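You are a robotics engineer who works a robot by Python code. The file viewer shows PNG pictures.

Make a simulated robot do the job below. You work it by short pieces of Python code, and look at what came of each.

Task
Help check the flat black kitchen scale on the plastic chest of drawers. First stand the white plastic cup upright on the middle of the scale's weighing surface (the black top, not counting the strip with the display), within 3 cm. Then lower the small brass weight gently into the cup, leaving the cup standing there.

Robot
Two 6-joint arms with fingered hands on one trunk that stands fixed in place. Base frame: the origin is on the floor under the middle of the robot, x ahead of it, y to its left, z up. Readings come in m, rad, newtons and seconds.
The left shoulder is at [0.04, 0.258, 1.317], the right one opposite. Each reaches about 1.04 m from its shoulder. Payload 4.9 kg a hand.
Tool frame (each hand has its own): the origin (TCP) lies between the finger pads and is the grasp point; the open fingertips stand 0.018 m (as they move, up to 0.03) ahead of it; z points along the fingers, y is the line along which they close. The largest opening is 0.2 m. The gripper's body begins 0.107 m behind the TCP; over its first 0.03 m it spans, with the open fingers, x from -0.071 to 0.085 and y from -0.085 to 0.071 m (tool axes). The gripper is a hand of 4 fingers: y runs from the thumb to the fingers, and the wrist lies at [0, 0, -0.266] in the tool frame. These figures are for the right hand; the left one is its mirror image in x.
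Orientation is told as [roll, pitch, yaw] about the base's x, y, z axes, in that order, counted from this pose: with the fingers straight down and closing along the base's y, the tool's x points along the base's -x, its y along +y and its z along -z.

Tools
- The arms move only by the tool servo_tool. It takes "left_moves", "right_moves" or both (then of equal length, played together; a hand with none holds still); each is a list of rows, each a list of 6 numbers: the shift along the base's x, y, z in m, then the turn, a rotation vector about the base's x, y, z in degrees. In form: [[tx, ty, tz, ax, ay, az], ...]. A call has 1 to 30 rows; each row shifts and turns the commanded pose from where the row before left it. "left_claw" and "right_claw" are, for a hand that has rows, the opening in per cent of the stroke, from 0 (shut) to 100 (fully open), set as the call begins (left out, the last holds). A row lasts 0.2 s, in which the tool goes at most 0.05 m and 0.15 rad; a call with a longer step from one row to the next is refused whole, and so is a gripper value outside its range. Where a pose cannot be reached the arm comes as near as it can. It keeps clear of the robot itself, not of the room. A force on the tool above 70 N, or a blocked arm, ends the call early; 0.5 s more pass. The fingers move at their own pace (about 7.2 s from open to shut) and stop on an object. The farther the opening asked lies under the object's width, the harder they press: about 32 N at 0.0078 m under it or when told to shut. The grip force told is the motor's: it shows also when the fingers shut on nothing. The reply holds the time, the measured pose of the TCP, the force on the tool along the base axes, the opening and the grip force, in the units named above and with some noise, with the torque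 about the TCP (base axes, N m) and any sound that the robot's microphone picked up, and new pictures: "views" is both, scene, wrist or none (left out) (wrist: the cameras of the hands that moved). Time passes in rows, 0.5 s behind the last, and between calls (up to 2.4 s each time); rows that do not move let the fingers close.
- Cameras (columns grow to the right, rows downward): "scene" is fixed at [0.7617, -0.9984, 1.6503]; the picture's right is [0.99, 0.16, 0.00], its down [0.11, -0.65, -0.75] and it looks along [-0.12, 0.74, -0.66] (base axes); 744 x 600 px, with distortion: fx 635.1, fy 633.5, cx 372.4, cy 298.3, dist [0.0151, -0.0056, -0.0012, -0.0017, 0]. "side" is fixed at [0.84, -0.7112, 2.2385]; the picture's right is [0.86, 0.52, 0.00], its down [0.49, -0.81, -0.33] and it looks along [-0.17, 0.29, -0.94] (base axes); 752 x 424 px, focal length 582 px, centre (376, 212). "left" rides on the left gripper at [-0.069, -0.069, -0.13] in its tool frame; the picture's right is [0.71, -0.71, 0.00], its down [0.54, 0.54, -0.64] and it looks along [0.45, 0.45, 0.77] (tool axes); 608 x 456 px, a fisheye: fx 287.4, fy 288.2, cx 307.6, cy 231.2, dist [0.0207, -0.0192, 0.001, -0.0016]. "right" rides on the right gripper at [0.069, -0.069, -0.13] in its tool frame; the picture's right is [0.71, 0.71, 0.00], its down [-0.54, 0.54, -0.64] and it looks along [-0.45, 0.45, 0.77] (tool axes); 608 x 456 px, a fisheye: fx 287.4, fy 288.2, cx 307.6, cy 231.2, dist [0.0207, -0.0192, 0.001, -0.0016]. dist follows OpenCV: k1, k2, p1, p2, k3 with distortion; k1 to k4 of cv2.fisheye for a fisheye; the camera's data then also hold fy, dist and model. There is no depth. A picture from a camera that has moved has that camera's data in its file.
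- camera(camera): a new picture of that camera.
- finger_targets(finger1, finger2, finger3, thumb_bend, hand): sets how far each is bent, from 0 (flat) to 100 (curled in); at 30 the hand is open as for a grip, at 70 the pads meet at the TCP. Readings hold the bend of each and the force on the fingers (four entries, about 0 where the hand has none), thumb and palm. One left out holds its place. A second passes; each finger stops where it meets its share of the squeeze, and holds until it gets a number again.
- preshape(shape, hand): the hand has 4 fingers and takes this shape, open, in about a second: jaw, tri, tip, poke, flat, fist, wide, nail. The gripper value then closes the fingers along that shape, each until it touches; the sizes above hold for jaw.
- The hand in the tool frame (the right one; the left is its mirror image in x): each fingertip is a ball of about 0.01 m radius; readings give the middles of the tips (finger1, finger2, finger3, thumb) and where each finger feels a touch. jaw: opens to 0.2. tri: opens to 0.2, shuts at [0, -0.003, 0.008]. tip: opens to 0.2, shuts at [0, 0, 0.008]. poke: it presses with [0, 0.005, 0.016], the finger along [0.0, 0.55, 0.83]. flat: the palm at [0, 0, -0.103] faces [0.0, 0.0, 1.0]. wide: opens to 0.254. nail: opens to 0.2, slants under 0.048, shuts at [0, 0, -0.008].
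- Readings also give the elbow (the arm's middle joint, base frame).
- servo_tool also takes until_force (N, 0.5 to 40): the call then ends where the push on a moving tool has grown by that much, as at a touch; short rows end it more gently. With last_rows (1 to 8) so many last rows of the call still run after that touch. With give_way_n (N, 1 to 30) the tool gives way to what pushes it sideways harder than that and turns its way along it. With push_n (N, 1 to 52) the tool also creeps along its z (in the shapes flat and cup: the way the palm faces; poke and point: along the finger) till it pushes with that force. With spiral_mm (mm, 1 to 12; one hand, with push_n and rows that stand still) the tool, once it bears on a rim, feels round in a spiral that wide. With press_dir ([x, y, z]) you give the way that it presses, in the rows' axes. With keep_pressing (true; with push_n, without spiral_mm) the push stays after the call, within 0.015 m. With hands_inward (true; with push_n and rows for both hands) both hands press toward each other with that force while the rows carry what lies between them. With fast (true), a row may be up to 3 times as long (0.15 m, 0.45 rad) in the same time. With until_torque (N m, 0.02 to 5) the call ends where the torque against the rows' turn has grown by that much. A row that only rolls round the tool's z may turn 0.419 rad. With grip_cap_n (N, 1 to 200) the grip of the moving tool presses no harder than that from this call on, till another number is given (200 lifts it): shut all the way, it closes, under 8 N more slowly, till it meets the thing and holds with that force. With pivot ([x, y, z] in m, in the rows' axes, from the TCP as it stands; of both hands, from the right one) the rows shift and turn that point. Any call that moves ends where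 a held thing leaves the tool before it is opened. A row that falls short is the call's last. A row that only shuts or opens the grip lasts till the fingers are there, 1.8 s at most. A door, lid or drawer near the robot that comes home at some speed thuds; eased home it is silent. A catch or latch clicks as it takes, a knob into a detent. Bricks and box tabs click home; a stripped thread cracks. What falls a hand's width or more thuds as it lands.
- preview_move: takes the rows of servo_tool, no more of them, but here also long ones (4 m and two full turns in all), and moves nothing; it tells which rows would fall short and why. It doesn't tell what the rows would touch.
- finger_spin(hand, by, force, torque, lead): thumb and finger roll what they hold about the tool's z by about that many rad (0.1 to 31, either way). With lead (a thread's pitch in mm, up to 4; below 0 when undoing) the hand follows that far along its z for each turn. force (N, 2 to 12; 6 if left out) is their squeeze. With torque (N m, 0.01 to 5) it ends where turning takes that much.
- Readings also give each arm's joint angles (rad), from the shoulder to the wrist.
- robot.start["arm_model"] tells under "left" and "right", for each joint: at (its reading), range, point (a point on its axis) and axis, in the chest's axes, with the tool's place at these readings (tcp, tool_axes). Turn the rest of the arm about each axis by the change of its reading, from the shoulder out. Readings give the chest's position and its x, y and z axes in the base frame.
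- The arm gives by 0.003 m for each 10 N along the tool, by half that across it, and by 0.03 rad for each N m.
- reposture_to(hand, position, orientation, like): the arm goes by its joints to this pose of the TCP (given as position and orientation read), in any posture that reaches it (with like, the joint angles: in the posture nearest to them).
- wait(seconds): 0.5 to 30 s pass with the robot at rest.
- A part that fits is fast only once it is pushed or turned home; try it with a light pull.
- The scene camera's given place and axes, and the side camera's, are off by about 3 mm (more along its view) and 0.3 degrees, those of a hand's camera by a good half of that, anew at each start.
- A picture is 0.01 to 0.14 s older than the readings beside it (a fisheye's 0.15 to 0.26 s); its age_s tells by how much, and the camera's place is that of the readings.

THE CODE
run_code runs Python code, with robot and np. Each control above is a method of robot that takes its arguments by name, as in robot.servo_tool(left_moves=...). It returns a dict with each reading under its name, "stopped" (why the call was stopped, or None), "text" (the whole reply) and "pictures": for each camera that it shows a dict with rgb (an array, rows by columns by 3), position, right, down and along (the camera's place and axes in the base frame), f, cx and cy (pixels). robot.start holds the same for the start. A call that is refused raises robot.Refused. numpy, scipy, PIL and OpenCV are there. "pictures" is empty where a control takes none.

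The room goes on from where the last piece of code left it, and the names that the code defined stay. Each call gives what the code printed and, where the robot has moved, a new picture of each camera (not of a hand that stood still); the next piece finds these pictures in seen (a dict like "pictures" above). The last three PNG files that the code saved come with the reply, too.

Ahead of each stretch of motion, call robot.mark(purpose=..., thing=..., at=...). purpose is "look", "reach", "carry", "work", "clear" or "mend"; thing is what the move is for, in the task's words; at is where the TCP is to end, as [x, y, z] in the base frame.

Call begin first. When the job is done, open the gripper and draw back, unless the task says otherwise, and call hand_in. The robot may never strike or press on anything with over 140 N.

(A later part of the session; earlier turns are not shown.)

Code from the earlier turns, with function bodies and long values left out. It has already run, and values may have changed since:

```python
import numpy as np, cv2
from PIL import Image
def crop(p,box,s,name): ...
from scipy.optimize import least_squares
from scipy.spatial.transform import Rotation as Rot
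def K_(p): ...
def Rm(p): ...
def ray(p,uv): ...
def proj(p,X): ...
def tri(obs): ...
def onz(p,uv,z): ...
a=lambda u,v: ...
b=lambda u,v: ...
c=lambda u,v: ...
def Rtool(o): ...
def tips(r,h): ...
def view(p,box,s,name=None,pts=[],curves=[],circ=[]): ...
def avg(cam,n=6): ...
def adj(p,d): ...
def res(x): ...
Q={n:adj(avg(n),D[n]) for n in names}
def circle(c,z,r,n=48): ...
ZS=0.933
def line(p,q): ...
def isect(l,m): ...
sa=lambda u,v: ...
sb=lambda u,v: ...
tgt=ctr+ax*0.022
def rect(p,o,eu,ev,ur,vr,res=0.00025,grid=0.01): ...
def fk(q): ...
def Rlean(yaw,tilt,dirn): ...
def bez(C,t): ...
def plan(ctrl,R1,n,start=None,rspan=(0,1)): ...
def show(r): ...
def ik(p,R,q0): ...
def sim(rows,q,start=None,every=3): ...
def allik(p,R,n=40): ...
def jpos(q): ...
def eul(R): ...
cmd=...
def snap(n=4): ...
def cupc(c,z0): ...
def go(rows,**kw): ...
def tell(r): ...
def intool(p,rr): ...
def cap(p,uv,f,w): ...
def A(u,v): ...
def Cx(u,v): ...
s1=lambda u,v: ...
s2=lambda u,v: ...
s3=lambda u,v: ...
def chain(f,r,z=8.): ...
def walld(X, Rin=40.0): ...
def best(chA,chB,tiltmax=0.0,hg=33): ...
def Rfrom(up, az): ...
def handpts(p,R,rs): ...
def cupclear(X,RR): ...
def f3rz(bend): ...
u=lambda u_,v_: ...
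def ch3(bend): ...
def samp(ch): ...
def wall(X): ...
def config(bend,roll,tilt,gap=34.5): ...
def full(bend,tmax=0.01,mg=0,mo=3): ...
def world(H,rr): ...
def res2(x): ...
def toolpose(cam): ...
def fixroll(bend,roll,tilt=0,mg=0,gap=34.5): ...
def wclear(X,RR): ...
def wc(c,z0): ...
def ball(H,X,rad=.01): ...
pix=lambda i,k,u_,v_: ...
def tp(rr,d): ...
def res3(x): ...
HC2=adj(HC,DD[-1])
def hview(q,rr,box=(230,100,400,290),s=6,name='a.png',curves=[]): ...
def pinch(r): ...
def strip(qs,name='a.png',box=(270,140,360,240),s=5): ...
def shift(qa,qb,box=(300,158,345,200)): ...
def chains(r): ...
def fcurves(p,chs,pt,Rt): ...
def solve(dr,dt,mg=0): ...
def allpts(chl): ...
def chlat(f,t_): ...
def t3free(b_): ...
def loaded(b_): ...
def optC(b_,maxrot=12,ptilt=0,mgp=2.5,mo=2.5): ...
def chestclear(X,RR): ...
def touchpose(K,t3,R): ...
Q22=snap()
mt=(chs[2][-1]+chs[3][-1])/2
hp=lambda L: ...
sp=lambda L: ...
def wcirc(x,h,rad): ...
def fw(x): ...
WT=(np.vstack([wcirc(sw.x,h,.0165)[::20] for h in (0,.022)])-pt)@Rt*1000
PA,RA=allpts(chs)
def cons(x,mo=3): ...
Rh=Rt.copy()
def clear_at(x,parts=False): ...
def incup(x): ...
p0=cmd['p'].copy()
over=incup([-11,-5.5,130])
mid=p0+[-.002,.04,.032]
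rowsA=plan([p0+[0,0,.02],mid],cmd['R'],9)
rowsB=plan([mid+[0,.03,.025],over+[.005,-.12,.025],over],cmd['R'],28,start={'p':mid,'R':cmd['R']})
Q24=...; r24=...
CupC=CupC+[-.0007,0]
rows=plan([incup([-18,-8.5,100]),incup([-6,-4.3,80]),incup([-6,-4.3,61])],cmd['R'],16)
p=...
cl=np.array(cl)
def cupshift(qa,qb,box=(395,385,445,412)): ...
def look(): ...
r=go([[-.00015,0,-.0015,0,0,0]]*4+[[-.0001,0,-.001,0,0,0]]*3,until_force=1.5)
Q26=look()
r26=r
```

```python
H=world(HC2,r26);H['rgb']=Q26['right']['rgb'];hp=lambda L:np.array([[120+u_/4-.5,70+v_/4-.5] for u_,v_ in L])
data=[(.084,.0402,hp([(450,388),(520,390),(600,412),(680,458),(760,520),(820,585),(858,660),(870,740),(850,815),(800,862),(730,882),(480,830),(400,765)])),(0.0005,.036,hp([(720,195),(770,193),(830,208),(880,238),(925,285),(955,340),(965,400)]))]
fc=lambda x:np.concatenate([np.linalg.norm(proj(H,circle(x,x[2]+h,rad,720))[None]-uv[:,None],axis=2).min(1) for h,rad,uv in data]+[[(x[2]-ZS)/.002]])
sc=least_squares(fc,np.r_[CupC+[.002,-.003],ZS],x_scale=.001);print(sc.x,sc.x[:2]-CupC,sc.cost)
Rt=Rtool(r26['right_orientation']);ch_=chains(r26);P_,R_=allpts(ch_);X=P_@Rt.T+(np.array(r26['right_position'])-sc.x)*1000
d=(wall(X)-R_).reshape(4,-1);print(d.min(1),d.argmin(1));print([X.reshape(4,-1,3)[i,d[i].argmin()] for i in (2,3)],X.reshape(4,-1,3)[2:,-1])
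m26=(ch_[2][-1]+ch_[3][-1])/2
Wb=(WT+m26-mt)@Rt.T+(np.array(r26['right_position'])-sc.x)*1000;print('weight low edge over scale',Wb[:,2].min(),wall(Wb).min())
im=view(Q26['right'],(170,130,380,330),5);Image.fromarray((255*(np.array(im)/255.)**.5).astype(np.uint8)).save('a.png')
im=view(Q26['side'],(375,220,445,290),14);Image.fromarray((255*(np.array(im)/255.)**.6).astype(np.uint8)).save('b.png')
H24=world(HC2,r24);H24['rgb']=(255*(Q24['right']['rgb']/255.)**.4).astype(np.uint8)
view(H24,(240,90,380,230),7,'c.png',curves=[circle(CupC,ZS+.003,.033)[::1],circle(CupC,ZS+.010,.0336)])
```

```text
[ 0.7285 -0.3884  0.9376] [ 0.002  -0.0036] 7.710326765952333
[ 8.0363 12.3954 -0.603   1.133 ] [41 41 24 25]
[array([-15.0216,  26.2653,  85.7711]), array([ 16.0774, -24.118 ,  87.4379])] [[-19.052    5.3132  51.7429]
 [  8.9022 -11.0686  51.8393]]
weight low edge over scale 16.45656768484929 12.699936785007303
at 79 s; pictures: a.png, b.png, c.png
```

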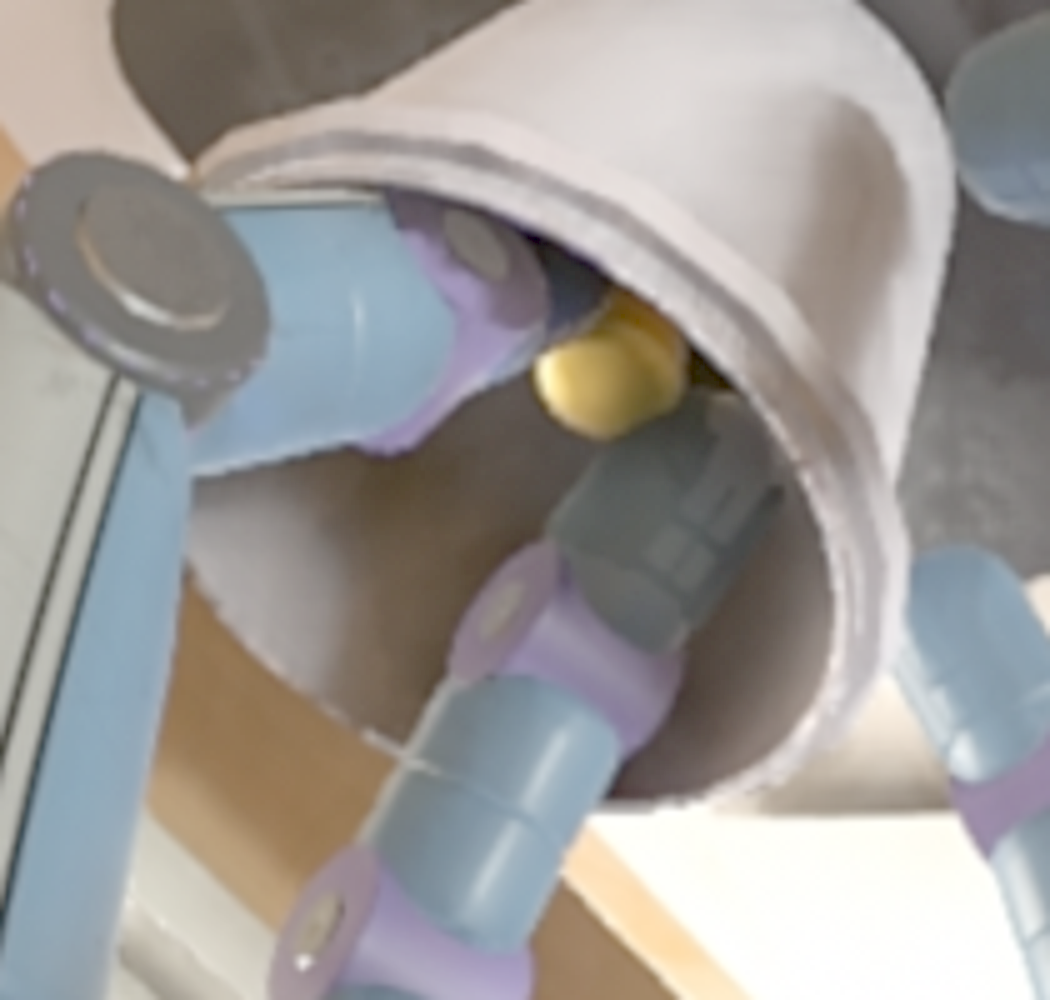

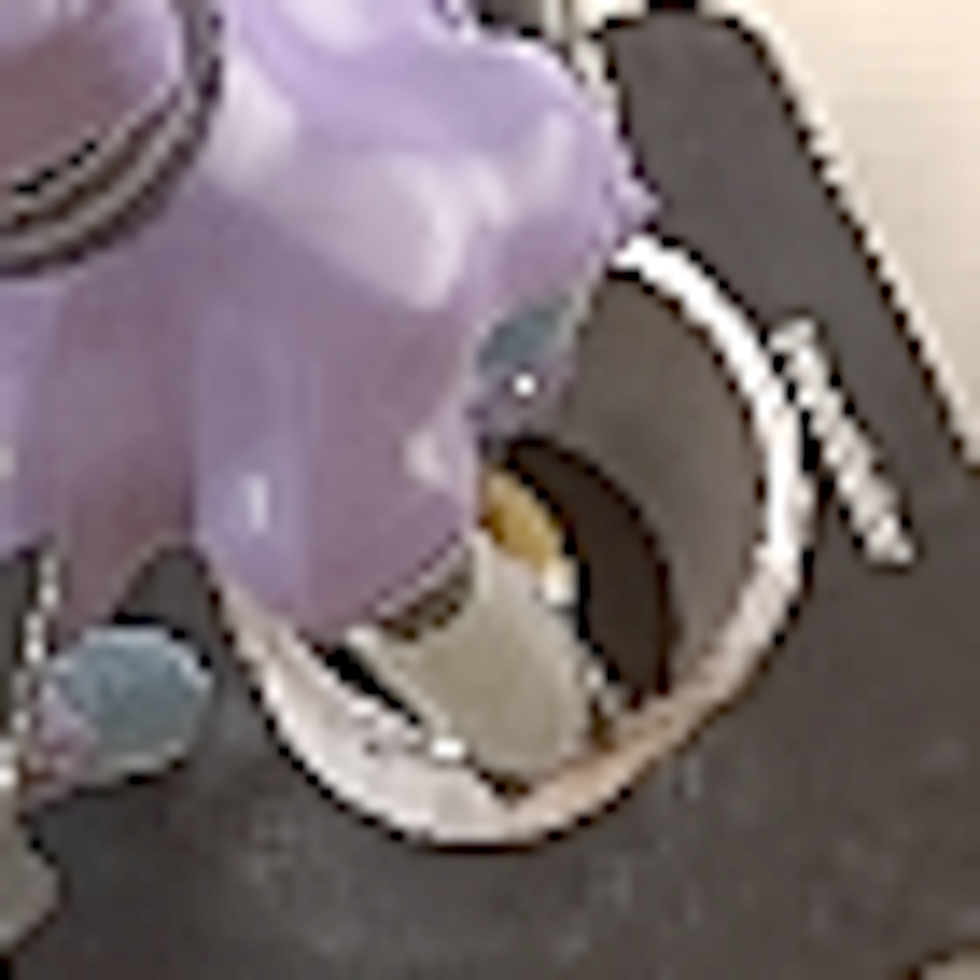

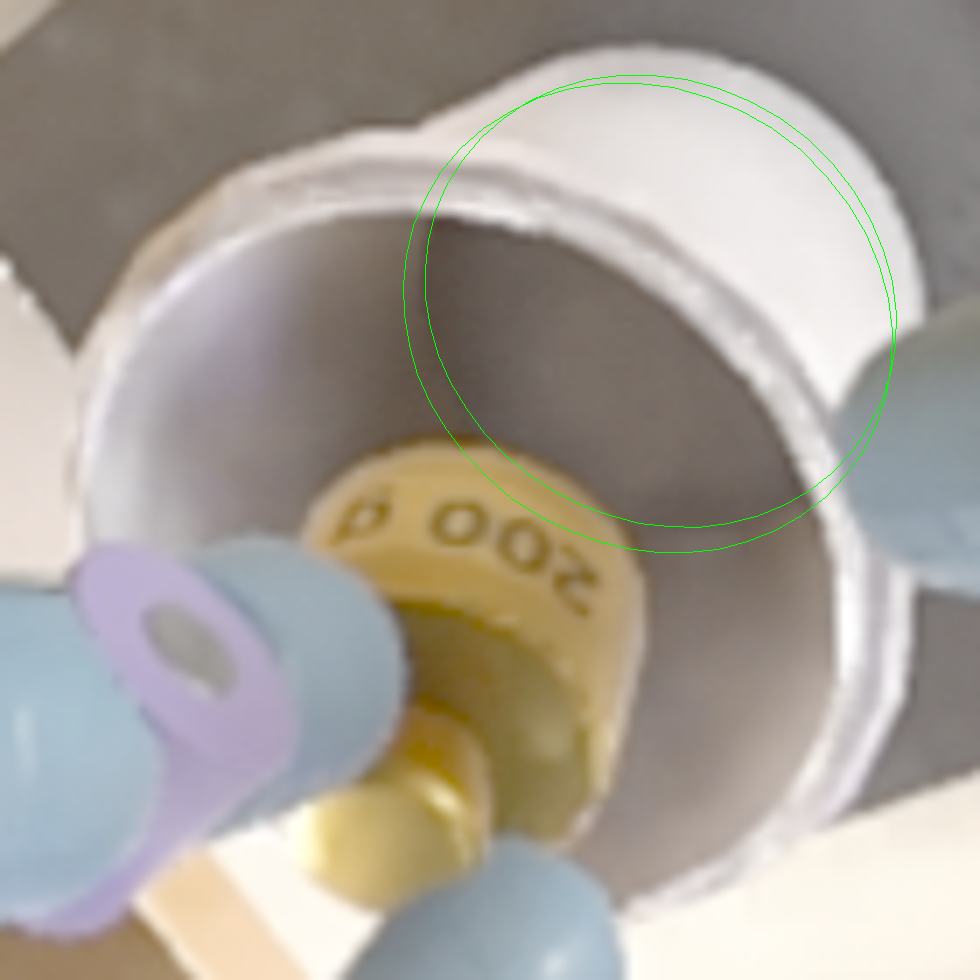

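```python
cmd['p']=np.array([0.7109,-0.3877,0.9929])
robot.mark(purpose='clear',thing='small brass weight',at=[0.69,-0.43,1.13])
r=robot.finger_targets(finger3=74.5,thumb_bend=61,hand='right');tell(r)
Q27=look();r27=r
im=view(Q27['side'],(375,220,445,290),12);Image.fromarray((255*(np.array(im)/255.)**.6).astype(np.uint8)).save('a.png')
```

```text
clock: 80.5
right_position: [0.7121, -0.3885, 0.9931]
right_orientation: [-0.231, -0.243, 1.137]
right_ft_force: [0.6, -0.3, 1.0]
right_mean force: [-0.13, -0.32, -0.4]
right_torque: [0.0, -0.03, -0.01]
right_gripper_width: 0.0462
right_gripper_force: 1.8
right_shape: fingers
right_bend: [53.0, 54.0, 73.0, 61.0]
right_finger forces: [0.0, 0.1, 2.3, 0.0, 1.8, 0.0]
right_fingertips: [[0.0525, -0.0003, 0.0085], [-0.0001, 0.0501, 0.0073], [-0.0023, 0.0005, 0.002], [-0.0001, -0.0317, 0.0082]]
right_touch: [-, -, [-0.0371, 0.0077, -0.0202], [0.0039, -0.0581, -0.0158]]
right_joint angles: [0.651, 0.37, 0.0, 1.466, 1.312, -2.285, -1.838]
right_elbow: [0.2772, -0.3926, 1.0604]
base (array([3.6667, 3.1667]), 0.925) rim (array([3.6667, 3.3333]), 0.768) [-5.0843 -5.0639 57.6516]
at 80 s; pictures: scene, right, side, b.png, c.png, a.png
```

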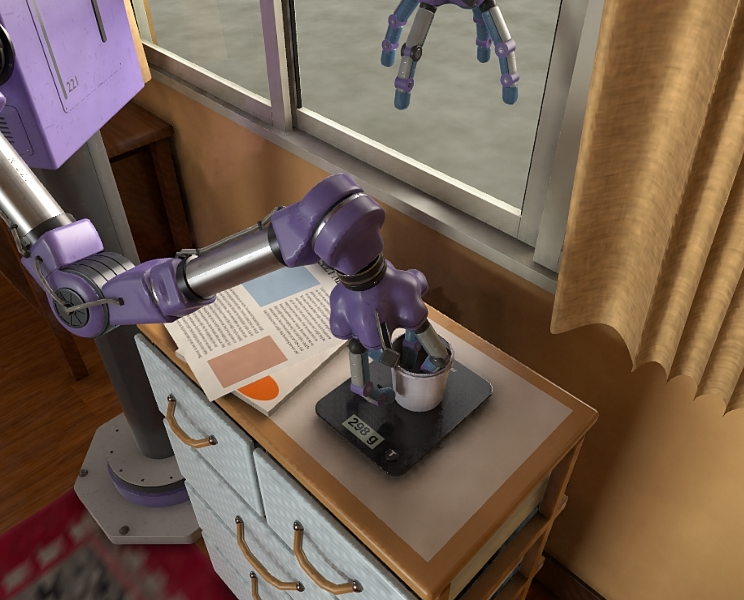

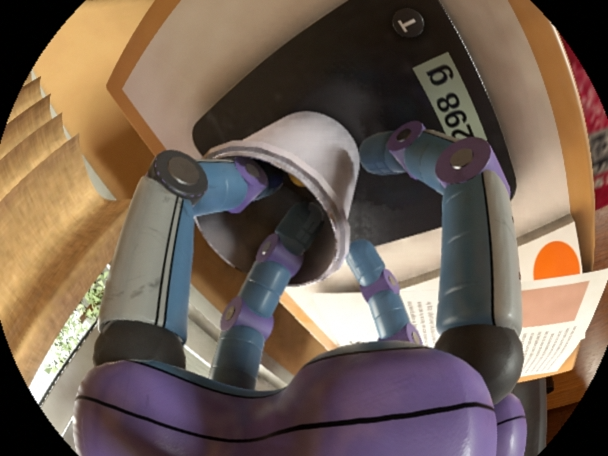

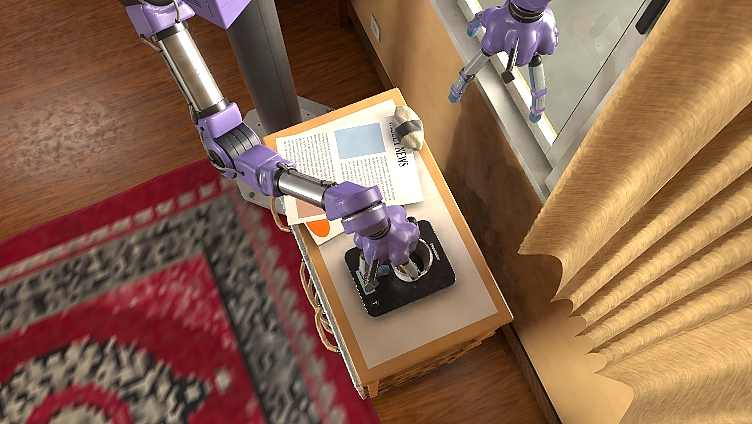

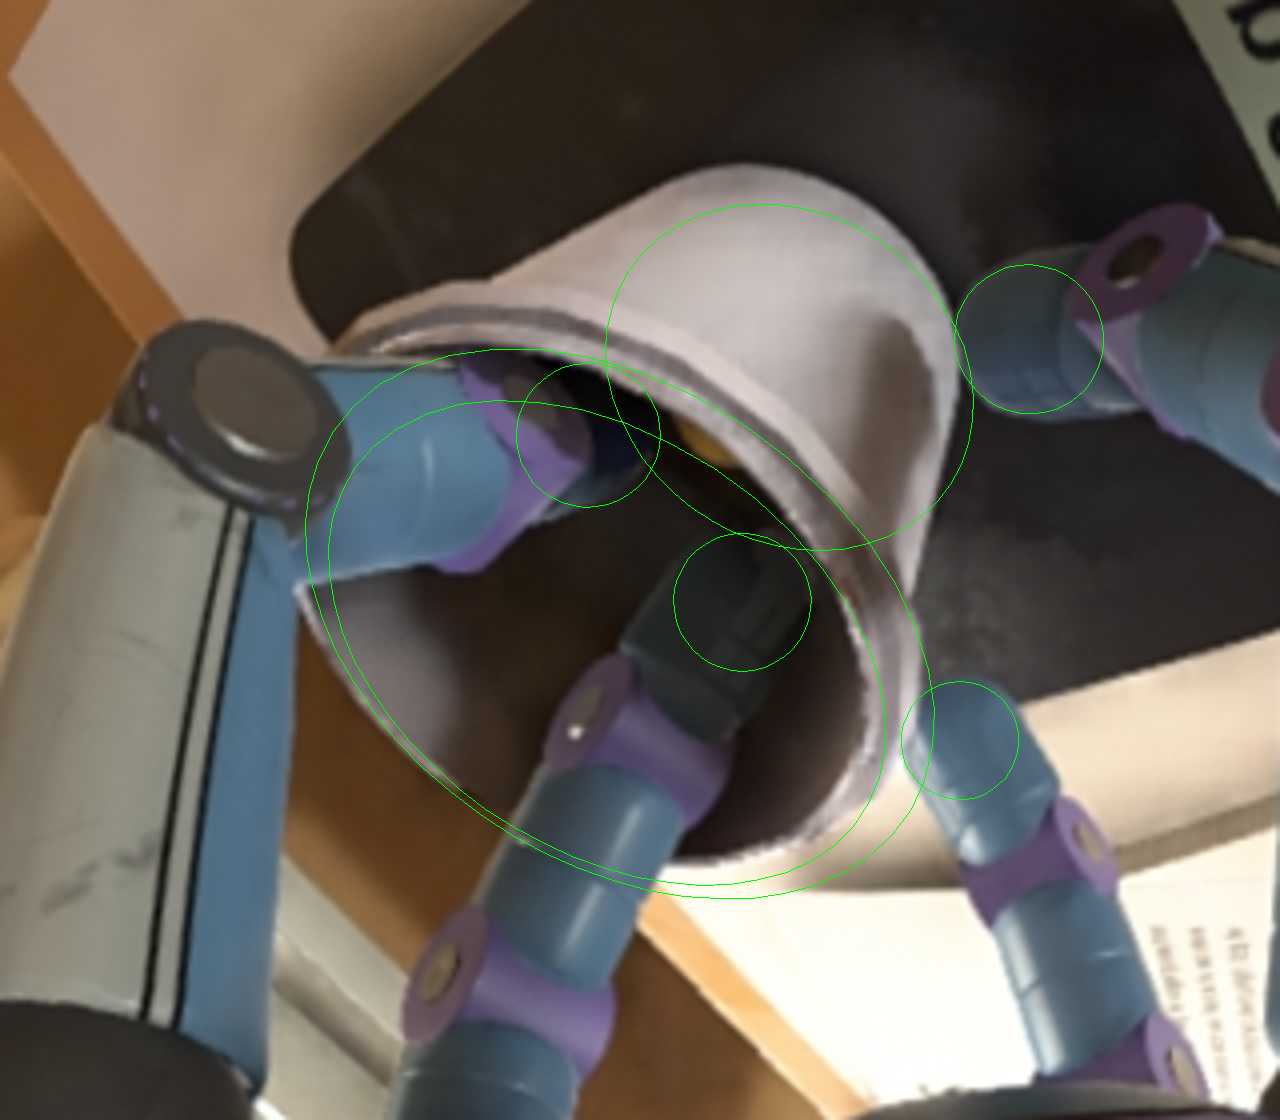

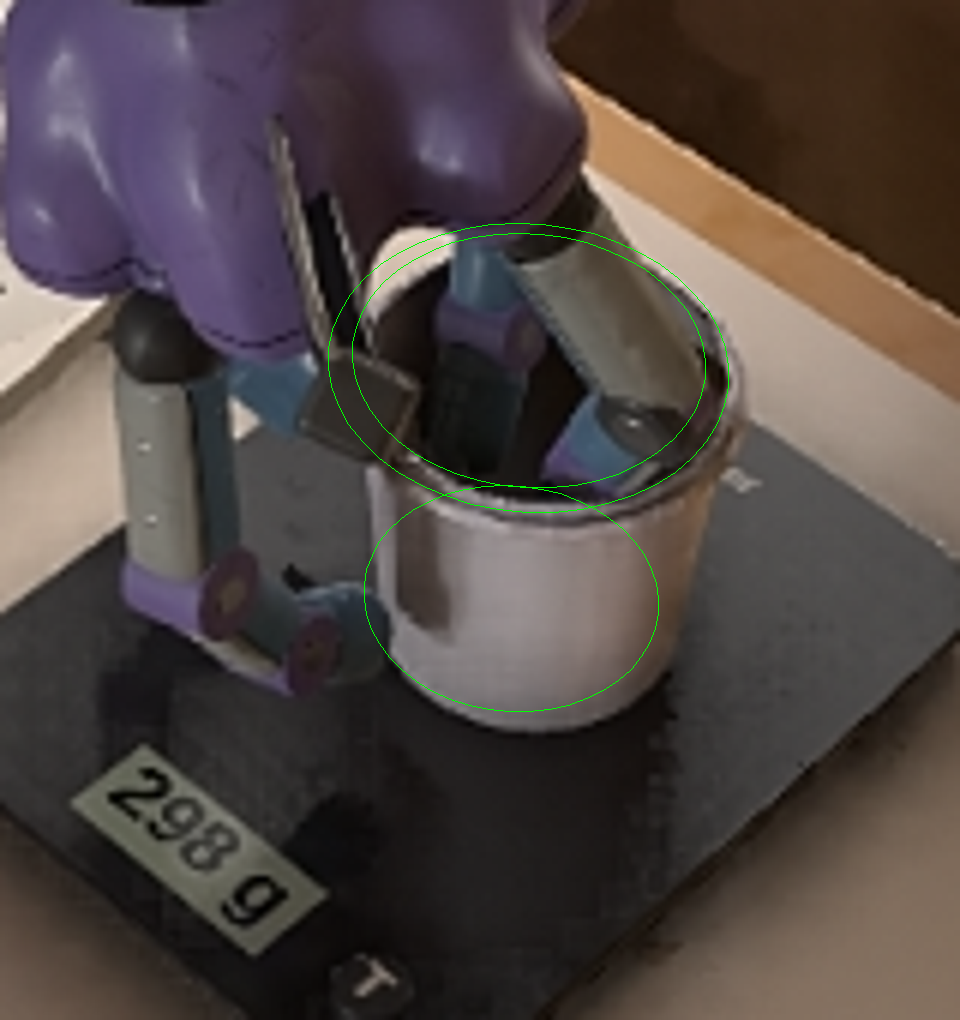

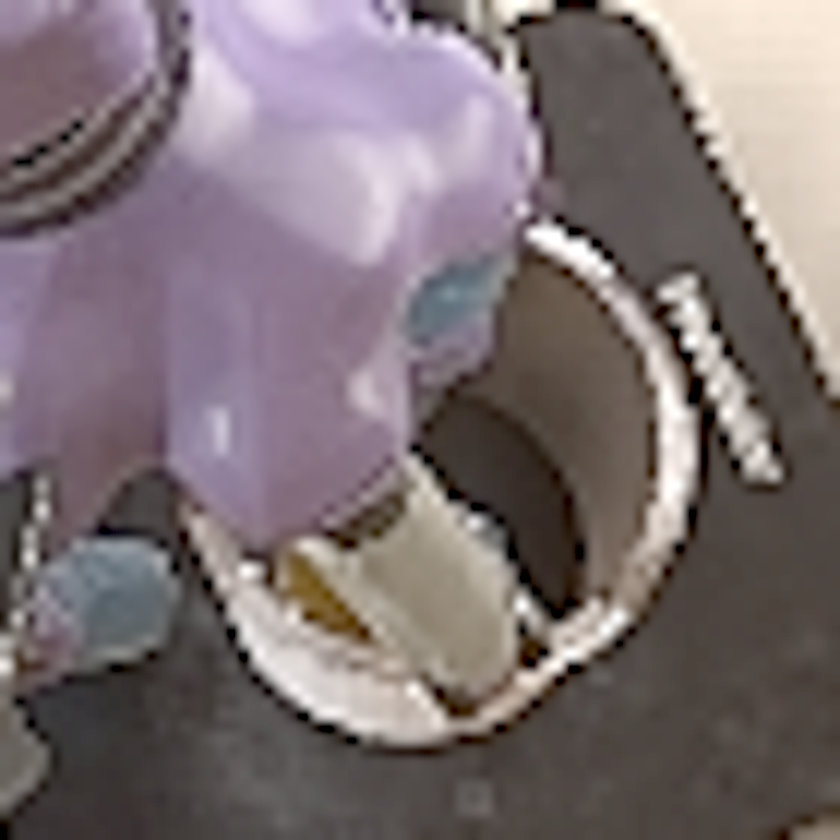

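```python
uv=proj(Q27['scene'],np.r_[CupC,ZS+.04])[0];Cn=onz(Q27['scene'],uv+[3.67,3.25],ZS+.04)[:2];print(Cn,Cn-tgt[:2]);CupC=Cn
PA,RA=allpts(chains(r27));p0=cmd['p'].copy();off_=np.array(r27['right_position'])-p0
top=p0+[-.004,0,.07]
rows=plan([p0+[0,0,.03],top],cmd['R'],14)
p=p0.copy()
cl=[]
for w in rows:
    p=p+w[:3];cl.append((cupclear(PA/1000@Rh.T+p+off_,RA/1000)*1000).reshape(4,-1).min(1))
print(np.array(cl).round(1))
if np.array(cl)[:,:2].min()>4 and np.array(cl)[4:].min()>3:
    r=go(rows);Q28=snap();print(cupshift(Q27,Q28))
```

```text
[ 0.7323 -0.3901] [ 0.0056 -0.0053]
[[ 7.  14.3  1.9  4.3]
 [ 6.7 13.9  2.8  5.7]
 [ 6.2 13.5  4.6  7.4]
 [ 5.6 12.9  7.6  9.5]
 [ 4.9 12.2  9.7 12.1]
 [ 4.2 11.6 10.2 15.1]
 [ 3.5 11.  12.6 18.3]
 [ 3.2 11.6 16.8 22.5]
 [ 5.7 14.2 21.9 27.5]
 [ 9.8 18.  27.1 32.6]
 [14.  21.8 31.7 37.1]
 [17.4 25.  35.2 40.6]
 [19.7 27.  37.5 42.8]
 [20.4 27.8 38.3 43.6]]
at 80 s; pictures: none, as the robot has not moved
```

```python
top=p0+[-.009,-.008,.07]
rows=plan([p0+[0,0,.015],top],cmd['R'],14)
p=p0.copy();cl=[]
for w in rows:
    p=p+w[:3];cl.append((cupclear(PA/1000@Rh.T+p+off_,RA/1000)*1000).reshape(4,-1).min(1))
cl=np.array(cl);print(cl.round(1))
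if cl[:,:2].min()>5 and cl[3:].min()>5:
    r=go(rows);Q28=snap();print(cupshift(Q27,Q28))
```

```text
[[ 7.  14.3  1.9  4.3]
 [ 6.8 14.   2.8  5.7]
 [ 6.6 13.6  4.7  7.4]
 [ 6.6 13.2  7.7  9.3]
 [ 6.8 12.8  8.7 11.7]
 [ 7.1 12.5  8.7 14.2]
 [ 7.5 12.2 10.8 16.8]
 [ 8.4 13.  15.  20.6]
 [11.5 15.8 20.1 25.2]
 [15.7 19.6 25.3 29.9]
 [19.8 23.4 29.9 34.1]
 [23.2 26.6 33.5 37.5]
 [25.4 28.6 35.8 39.6]
 [26.2 29.3 36.6 40.4]]
clock: 81.5
right_position: [0.7113, -0.3893, 1.0]
right_orientation: [-0.231, -0.245, 1.137]
right_ft_force: [-0.1, -0.1, 1.0]
right_torque: [-0.05, 0.04, 0.03]
right_gripper_width: 0.0464
right_gripper_force: 0.0
right_shape: fingers
right_bend: [53.0, 54.0, 74.0, 61.0]
right_finger forces: [0.0, 0.0, 0.0, 0.0, 0.0, 0.0]
right_fingertips: [[0.0525, -0.0003, 0.0085], [-0.0001, 0.0501, 0.0073], [-0.0009, 0.0, 0.0009], [0.0, -0.0327, 0.0082]]
right_joint angles: [0.661, 0.374, 0.0, 1.473, 1.333, -2.311, -1.817]
right_elbow: [0.2755, -0.3968, 1.0611]
right joints allow a turn about the tool's z of: [4.712, -1.047]
stopped in row 4 (right hand): the held thing left the tool; the commanded pose is now the measured one
cmd [ 0.7019 -0.3957  1.0629]
(array([ 0.1667, -0.5   ]), 0.956)
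at 82 s; pictures: scene, right, side
```

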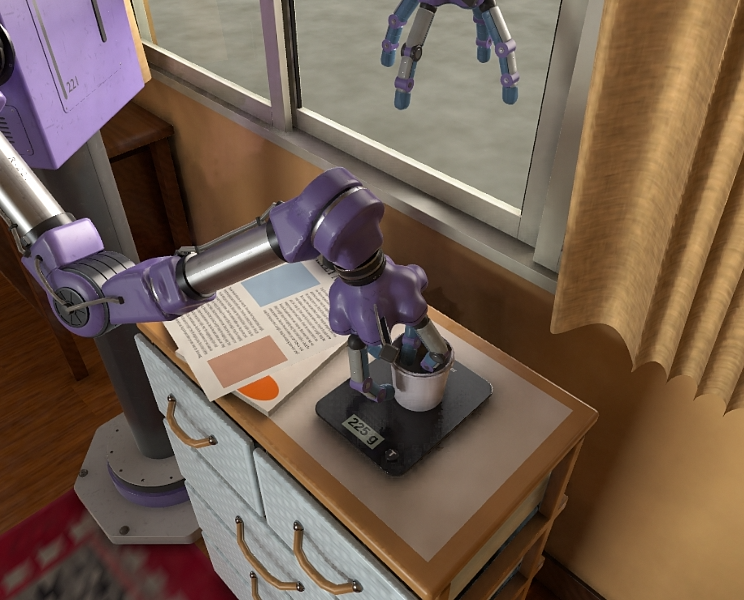

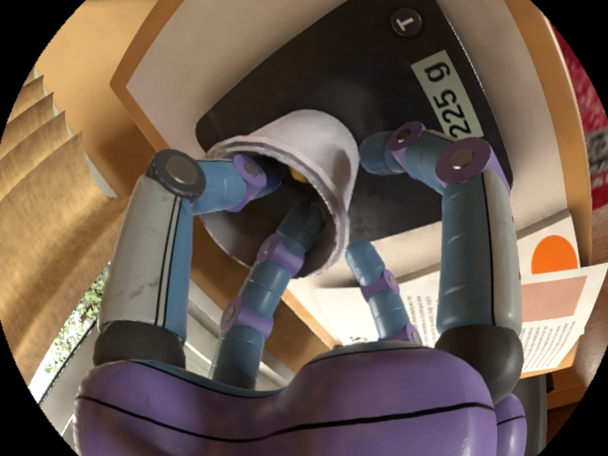

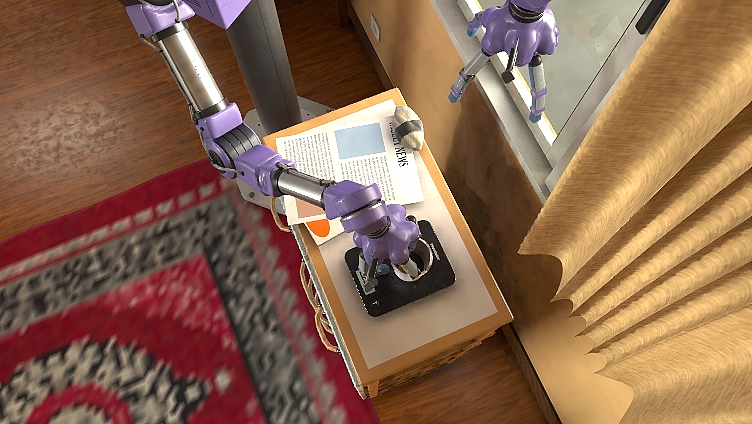

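```python
cmd['p']=np.array(r['right_position']);cmd['R']=Rtool(r['right_orientation']);p0=cmd['p'].copy();PA,RA=allpts(chains(r))
top=p0+[-.009,-.008,.066];end=np.array([0.68,-0.58,1.16])
rows=plan([top],cmd['R'],8)
Re=Rot.from_rotvec([0,np.radians(-6),0]).as_matrix()@cmd['R']
rows2=plan([top+[-.008,-.008,.06],end],Re,14,start={'p':top,'R':cmd['R']})
p=p0.copy();cl=[]
for w in rows:
    p=p+w[:3];cl.append((cupclear(PA/1000@Rh.T+p,RA/1000)*1000).min())
t=robot.preview_move(right_moves=rows+rows2)['text'];print(np.round(cl,1),t)
if min(cl)>5 and t.startswith('every'):
    robot.mark(purpose='clear',thing='white plastic cup with the brass weight',at=[float(v) for v in end])
    r=go(rows)
    if r['stopped'] is None: r=go(rows2,right_claw=100)
    Q29=snap()
    im=view(Q29['side'],(330,205,490,335),7,curves=cupc(CupC,ZS),pts=[tgt]);Image.fromarray((255*(np.array(im)/255.)**.7).astype(np.uint8)).save('a.png')
    view(Q29['scene'],(300,310,510,490),5,'b.png',curves=cupc(CupC,ZS))
    Image.fromarray(np.clip(3*np.abs(Q29['side']['rgb'].astype(int)-Q['side']['rgb']),0,255).astype(np.uint8)).save('c.png')
```

```text
[ 6.6  7.7  7.5  9.2 13.8 21.1 26.9 29.1] every row is in reach
right fingertips at the last pose, as now bent (base frame): [[0.663, -0.625, 1.138], [0.642, -0.556, 1.138], [0.681, -0.579, 1.16], [0.711, -0.594, 1.163]]
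clock: 83.6
right_position: [0.7024, -0.3986, 1.0652]
right_orientation: [-0.231, -0.243, 1.137]
right_ft_force: [-0.9, -0.7, -0.2]
right_torque: [-0.02, 0.0, -0.02]
right_gripper_width: 0.0465
right_gripper_force: 0.1
right_shape: fingers
right_bend: [53.0, 54.0, 74.0, 61.0]
right_finger forces: [0.0, 0.1, 0.1, 0.1, 0.1, 0.0]
right_fingertips: [[0.0525, -0.0003, 0.0085], [-0.0001, 0.0501, 0.0073], [-0.0009, 0.0, 0.0009], [0.0, -0.0327, 0.0082]]
right_joint angles: [0.744, 0.41, 0.0, 1.513, 1.545, -2.539, -1.621]
right_elbow: [0.2962, -0.4081, 1.086]
right joints allow a turn about the tool's z of: [4.538, -1.396]
cmd [ 0.7023 -0.3973  1.066 ]
clock: 86.8
right_position: [0.6801, -0.5794, 1.1593]
right_orientation: [-0.328, -0.29, 1.163]
right_ft_force: [0.4, -0.2, 0.3]
right_torque: [-0.03, 0.02, 0.02]
right_gripper_width: 0.1993
right_gripper_force: 0.1
right_shape: jaw
right_bend: [30.0, 30.0, 30.0, 30.0]
right_finger forces: [0.0, 0.1, 0.0, 0.0, 0.0, 0.0]
right_fingertips: [[0.1101, 0.0005, 0.0081], [0.0003, 0.1099, 0.0085], [-0.1104, 0.0012, 0.008], [0.0, -0.1097, 0.0082]]
right_joint angles: [0.86, 0.794, 0.0, 1.337, 1.745, -2.368, -1.909]
right_elbow: [0.2608, -0.5226, 1.171]
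right joints allow a turn about the tool's z of: [4.887, -1.047]
cmd [ 0.68 -0.58  1.16]
at 87 s; pictures: scene, right, side, a.png, b.png, c.png
```

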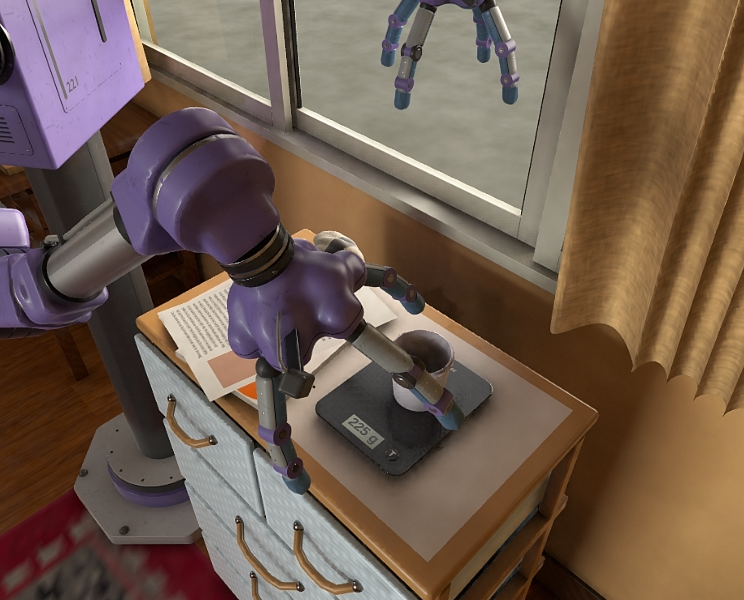

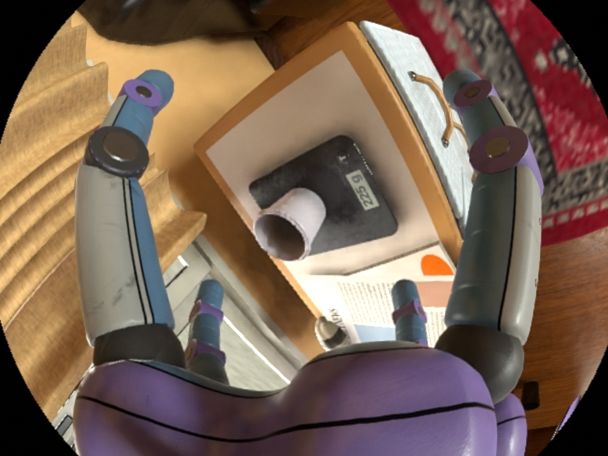

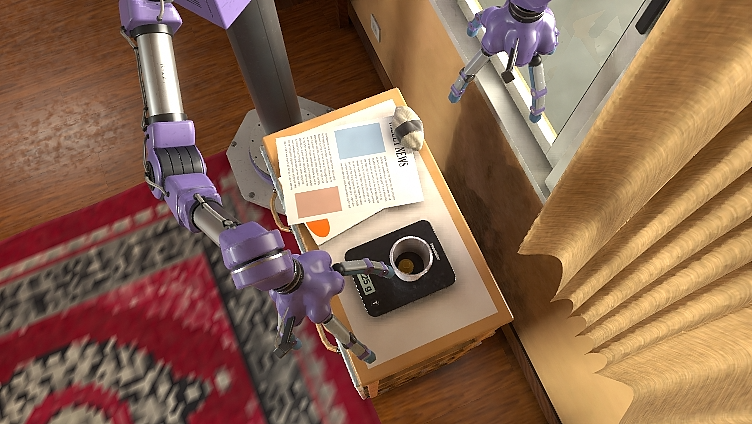

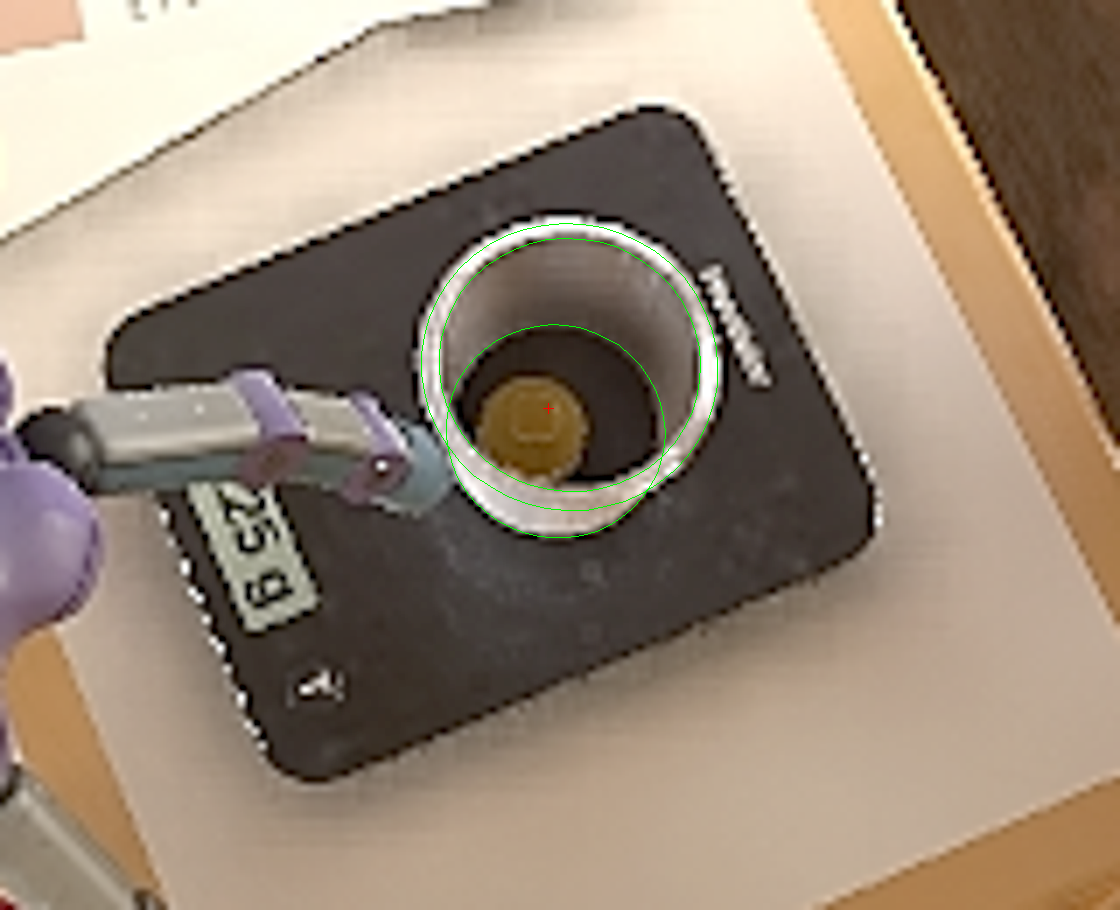

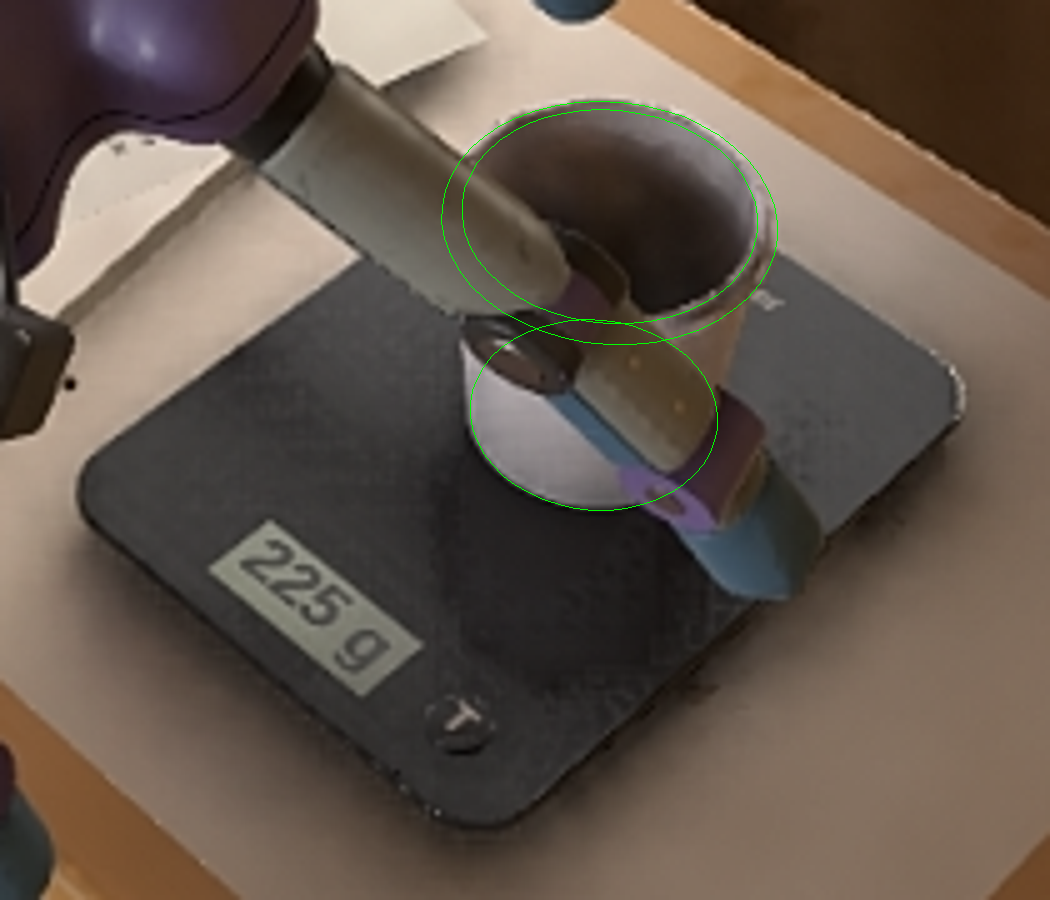

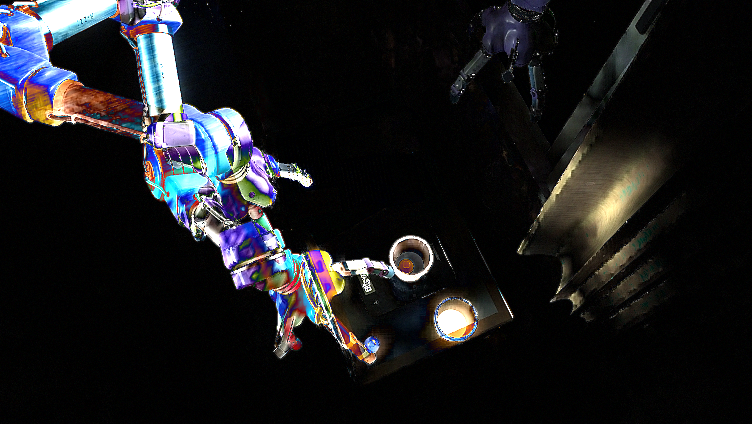

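Request:
hand_in()

```text
Handed in.
```

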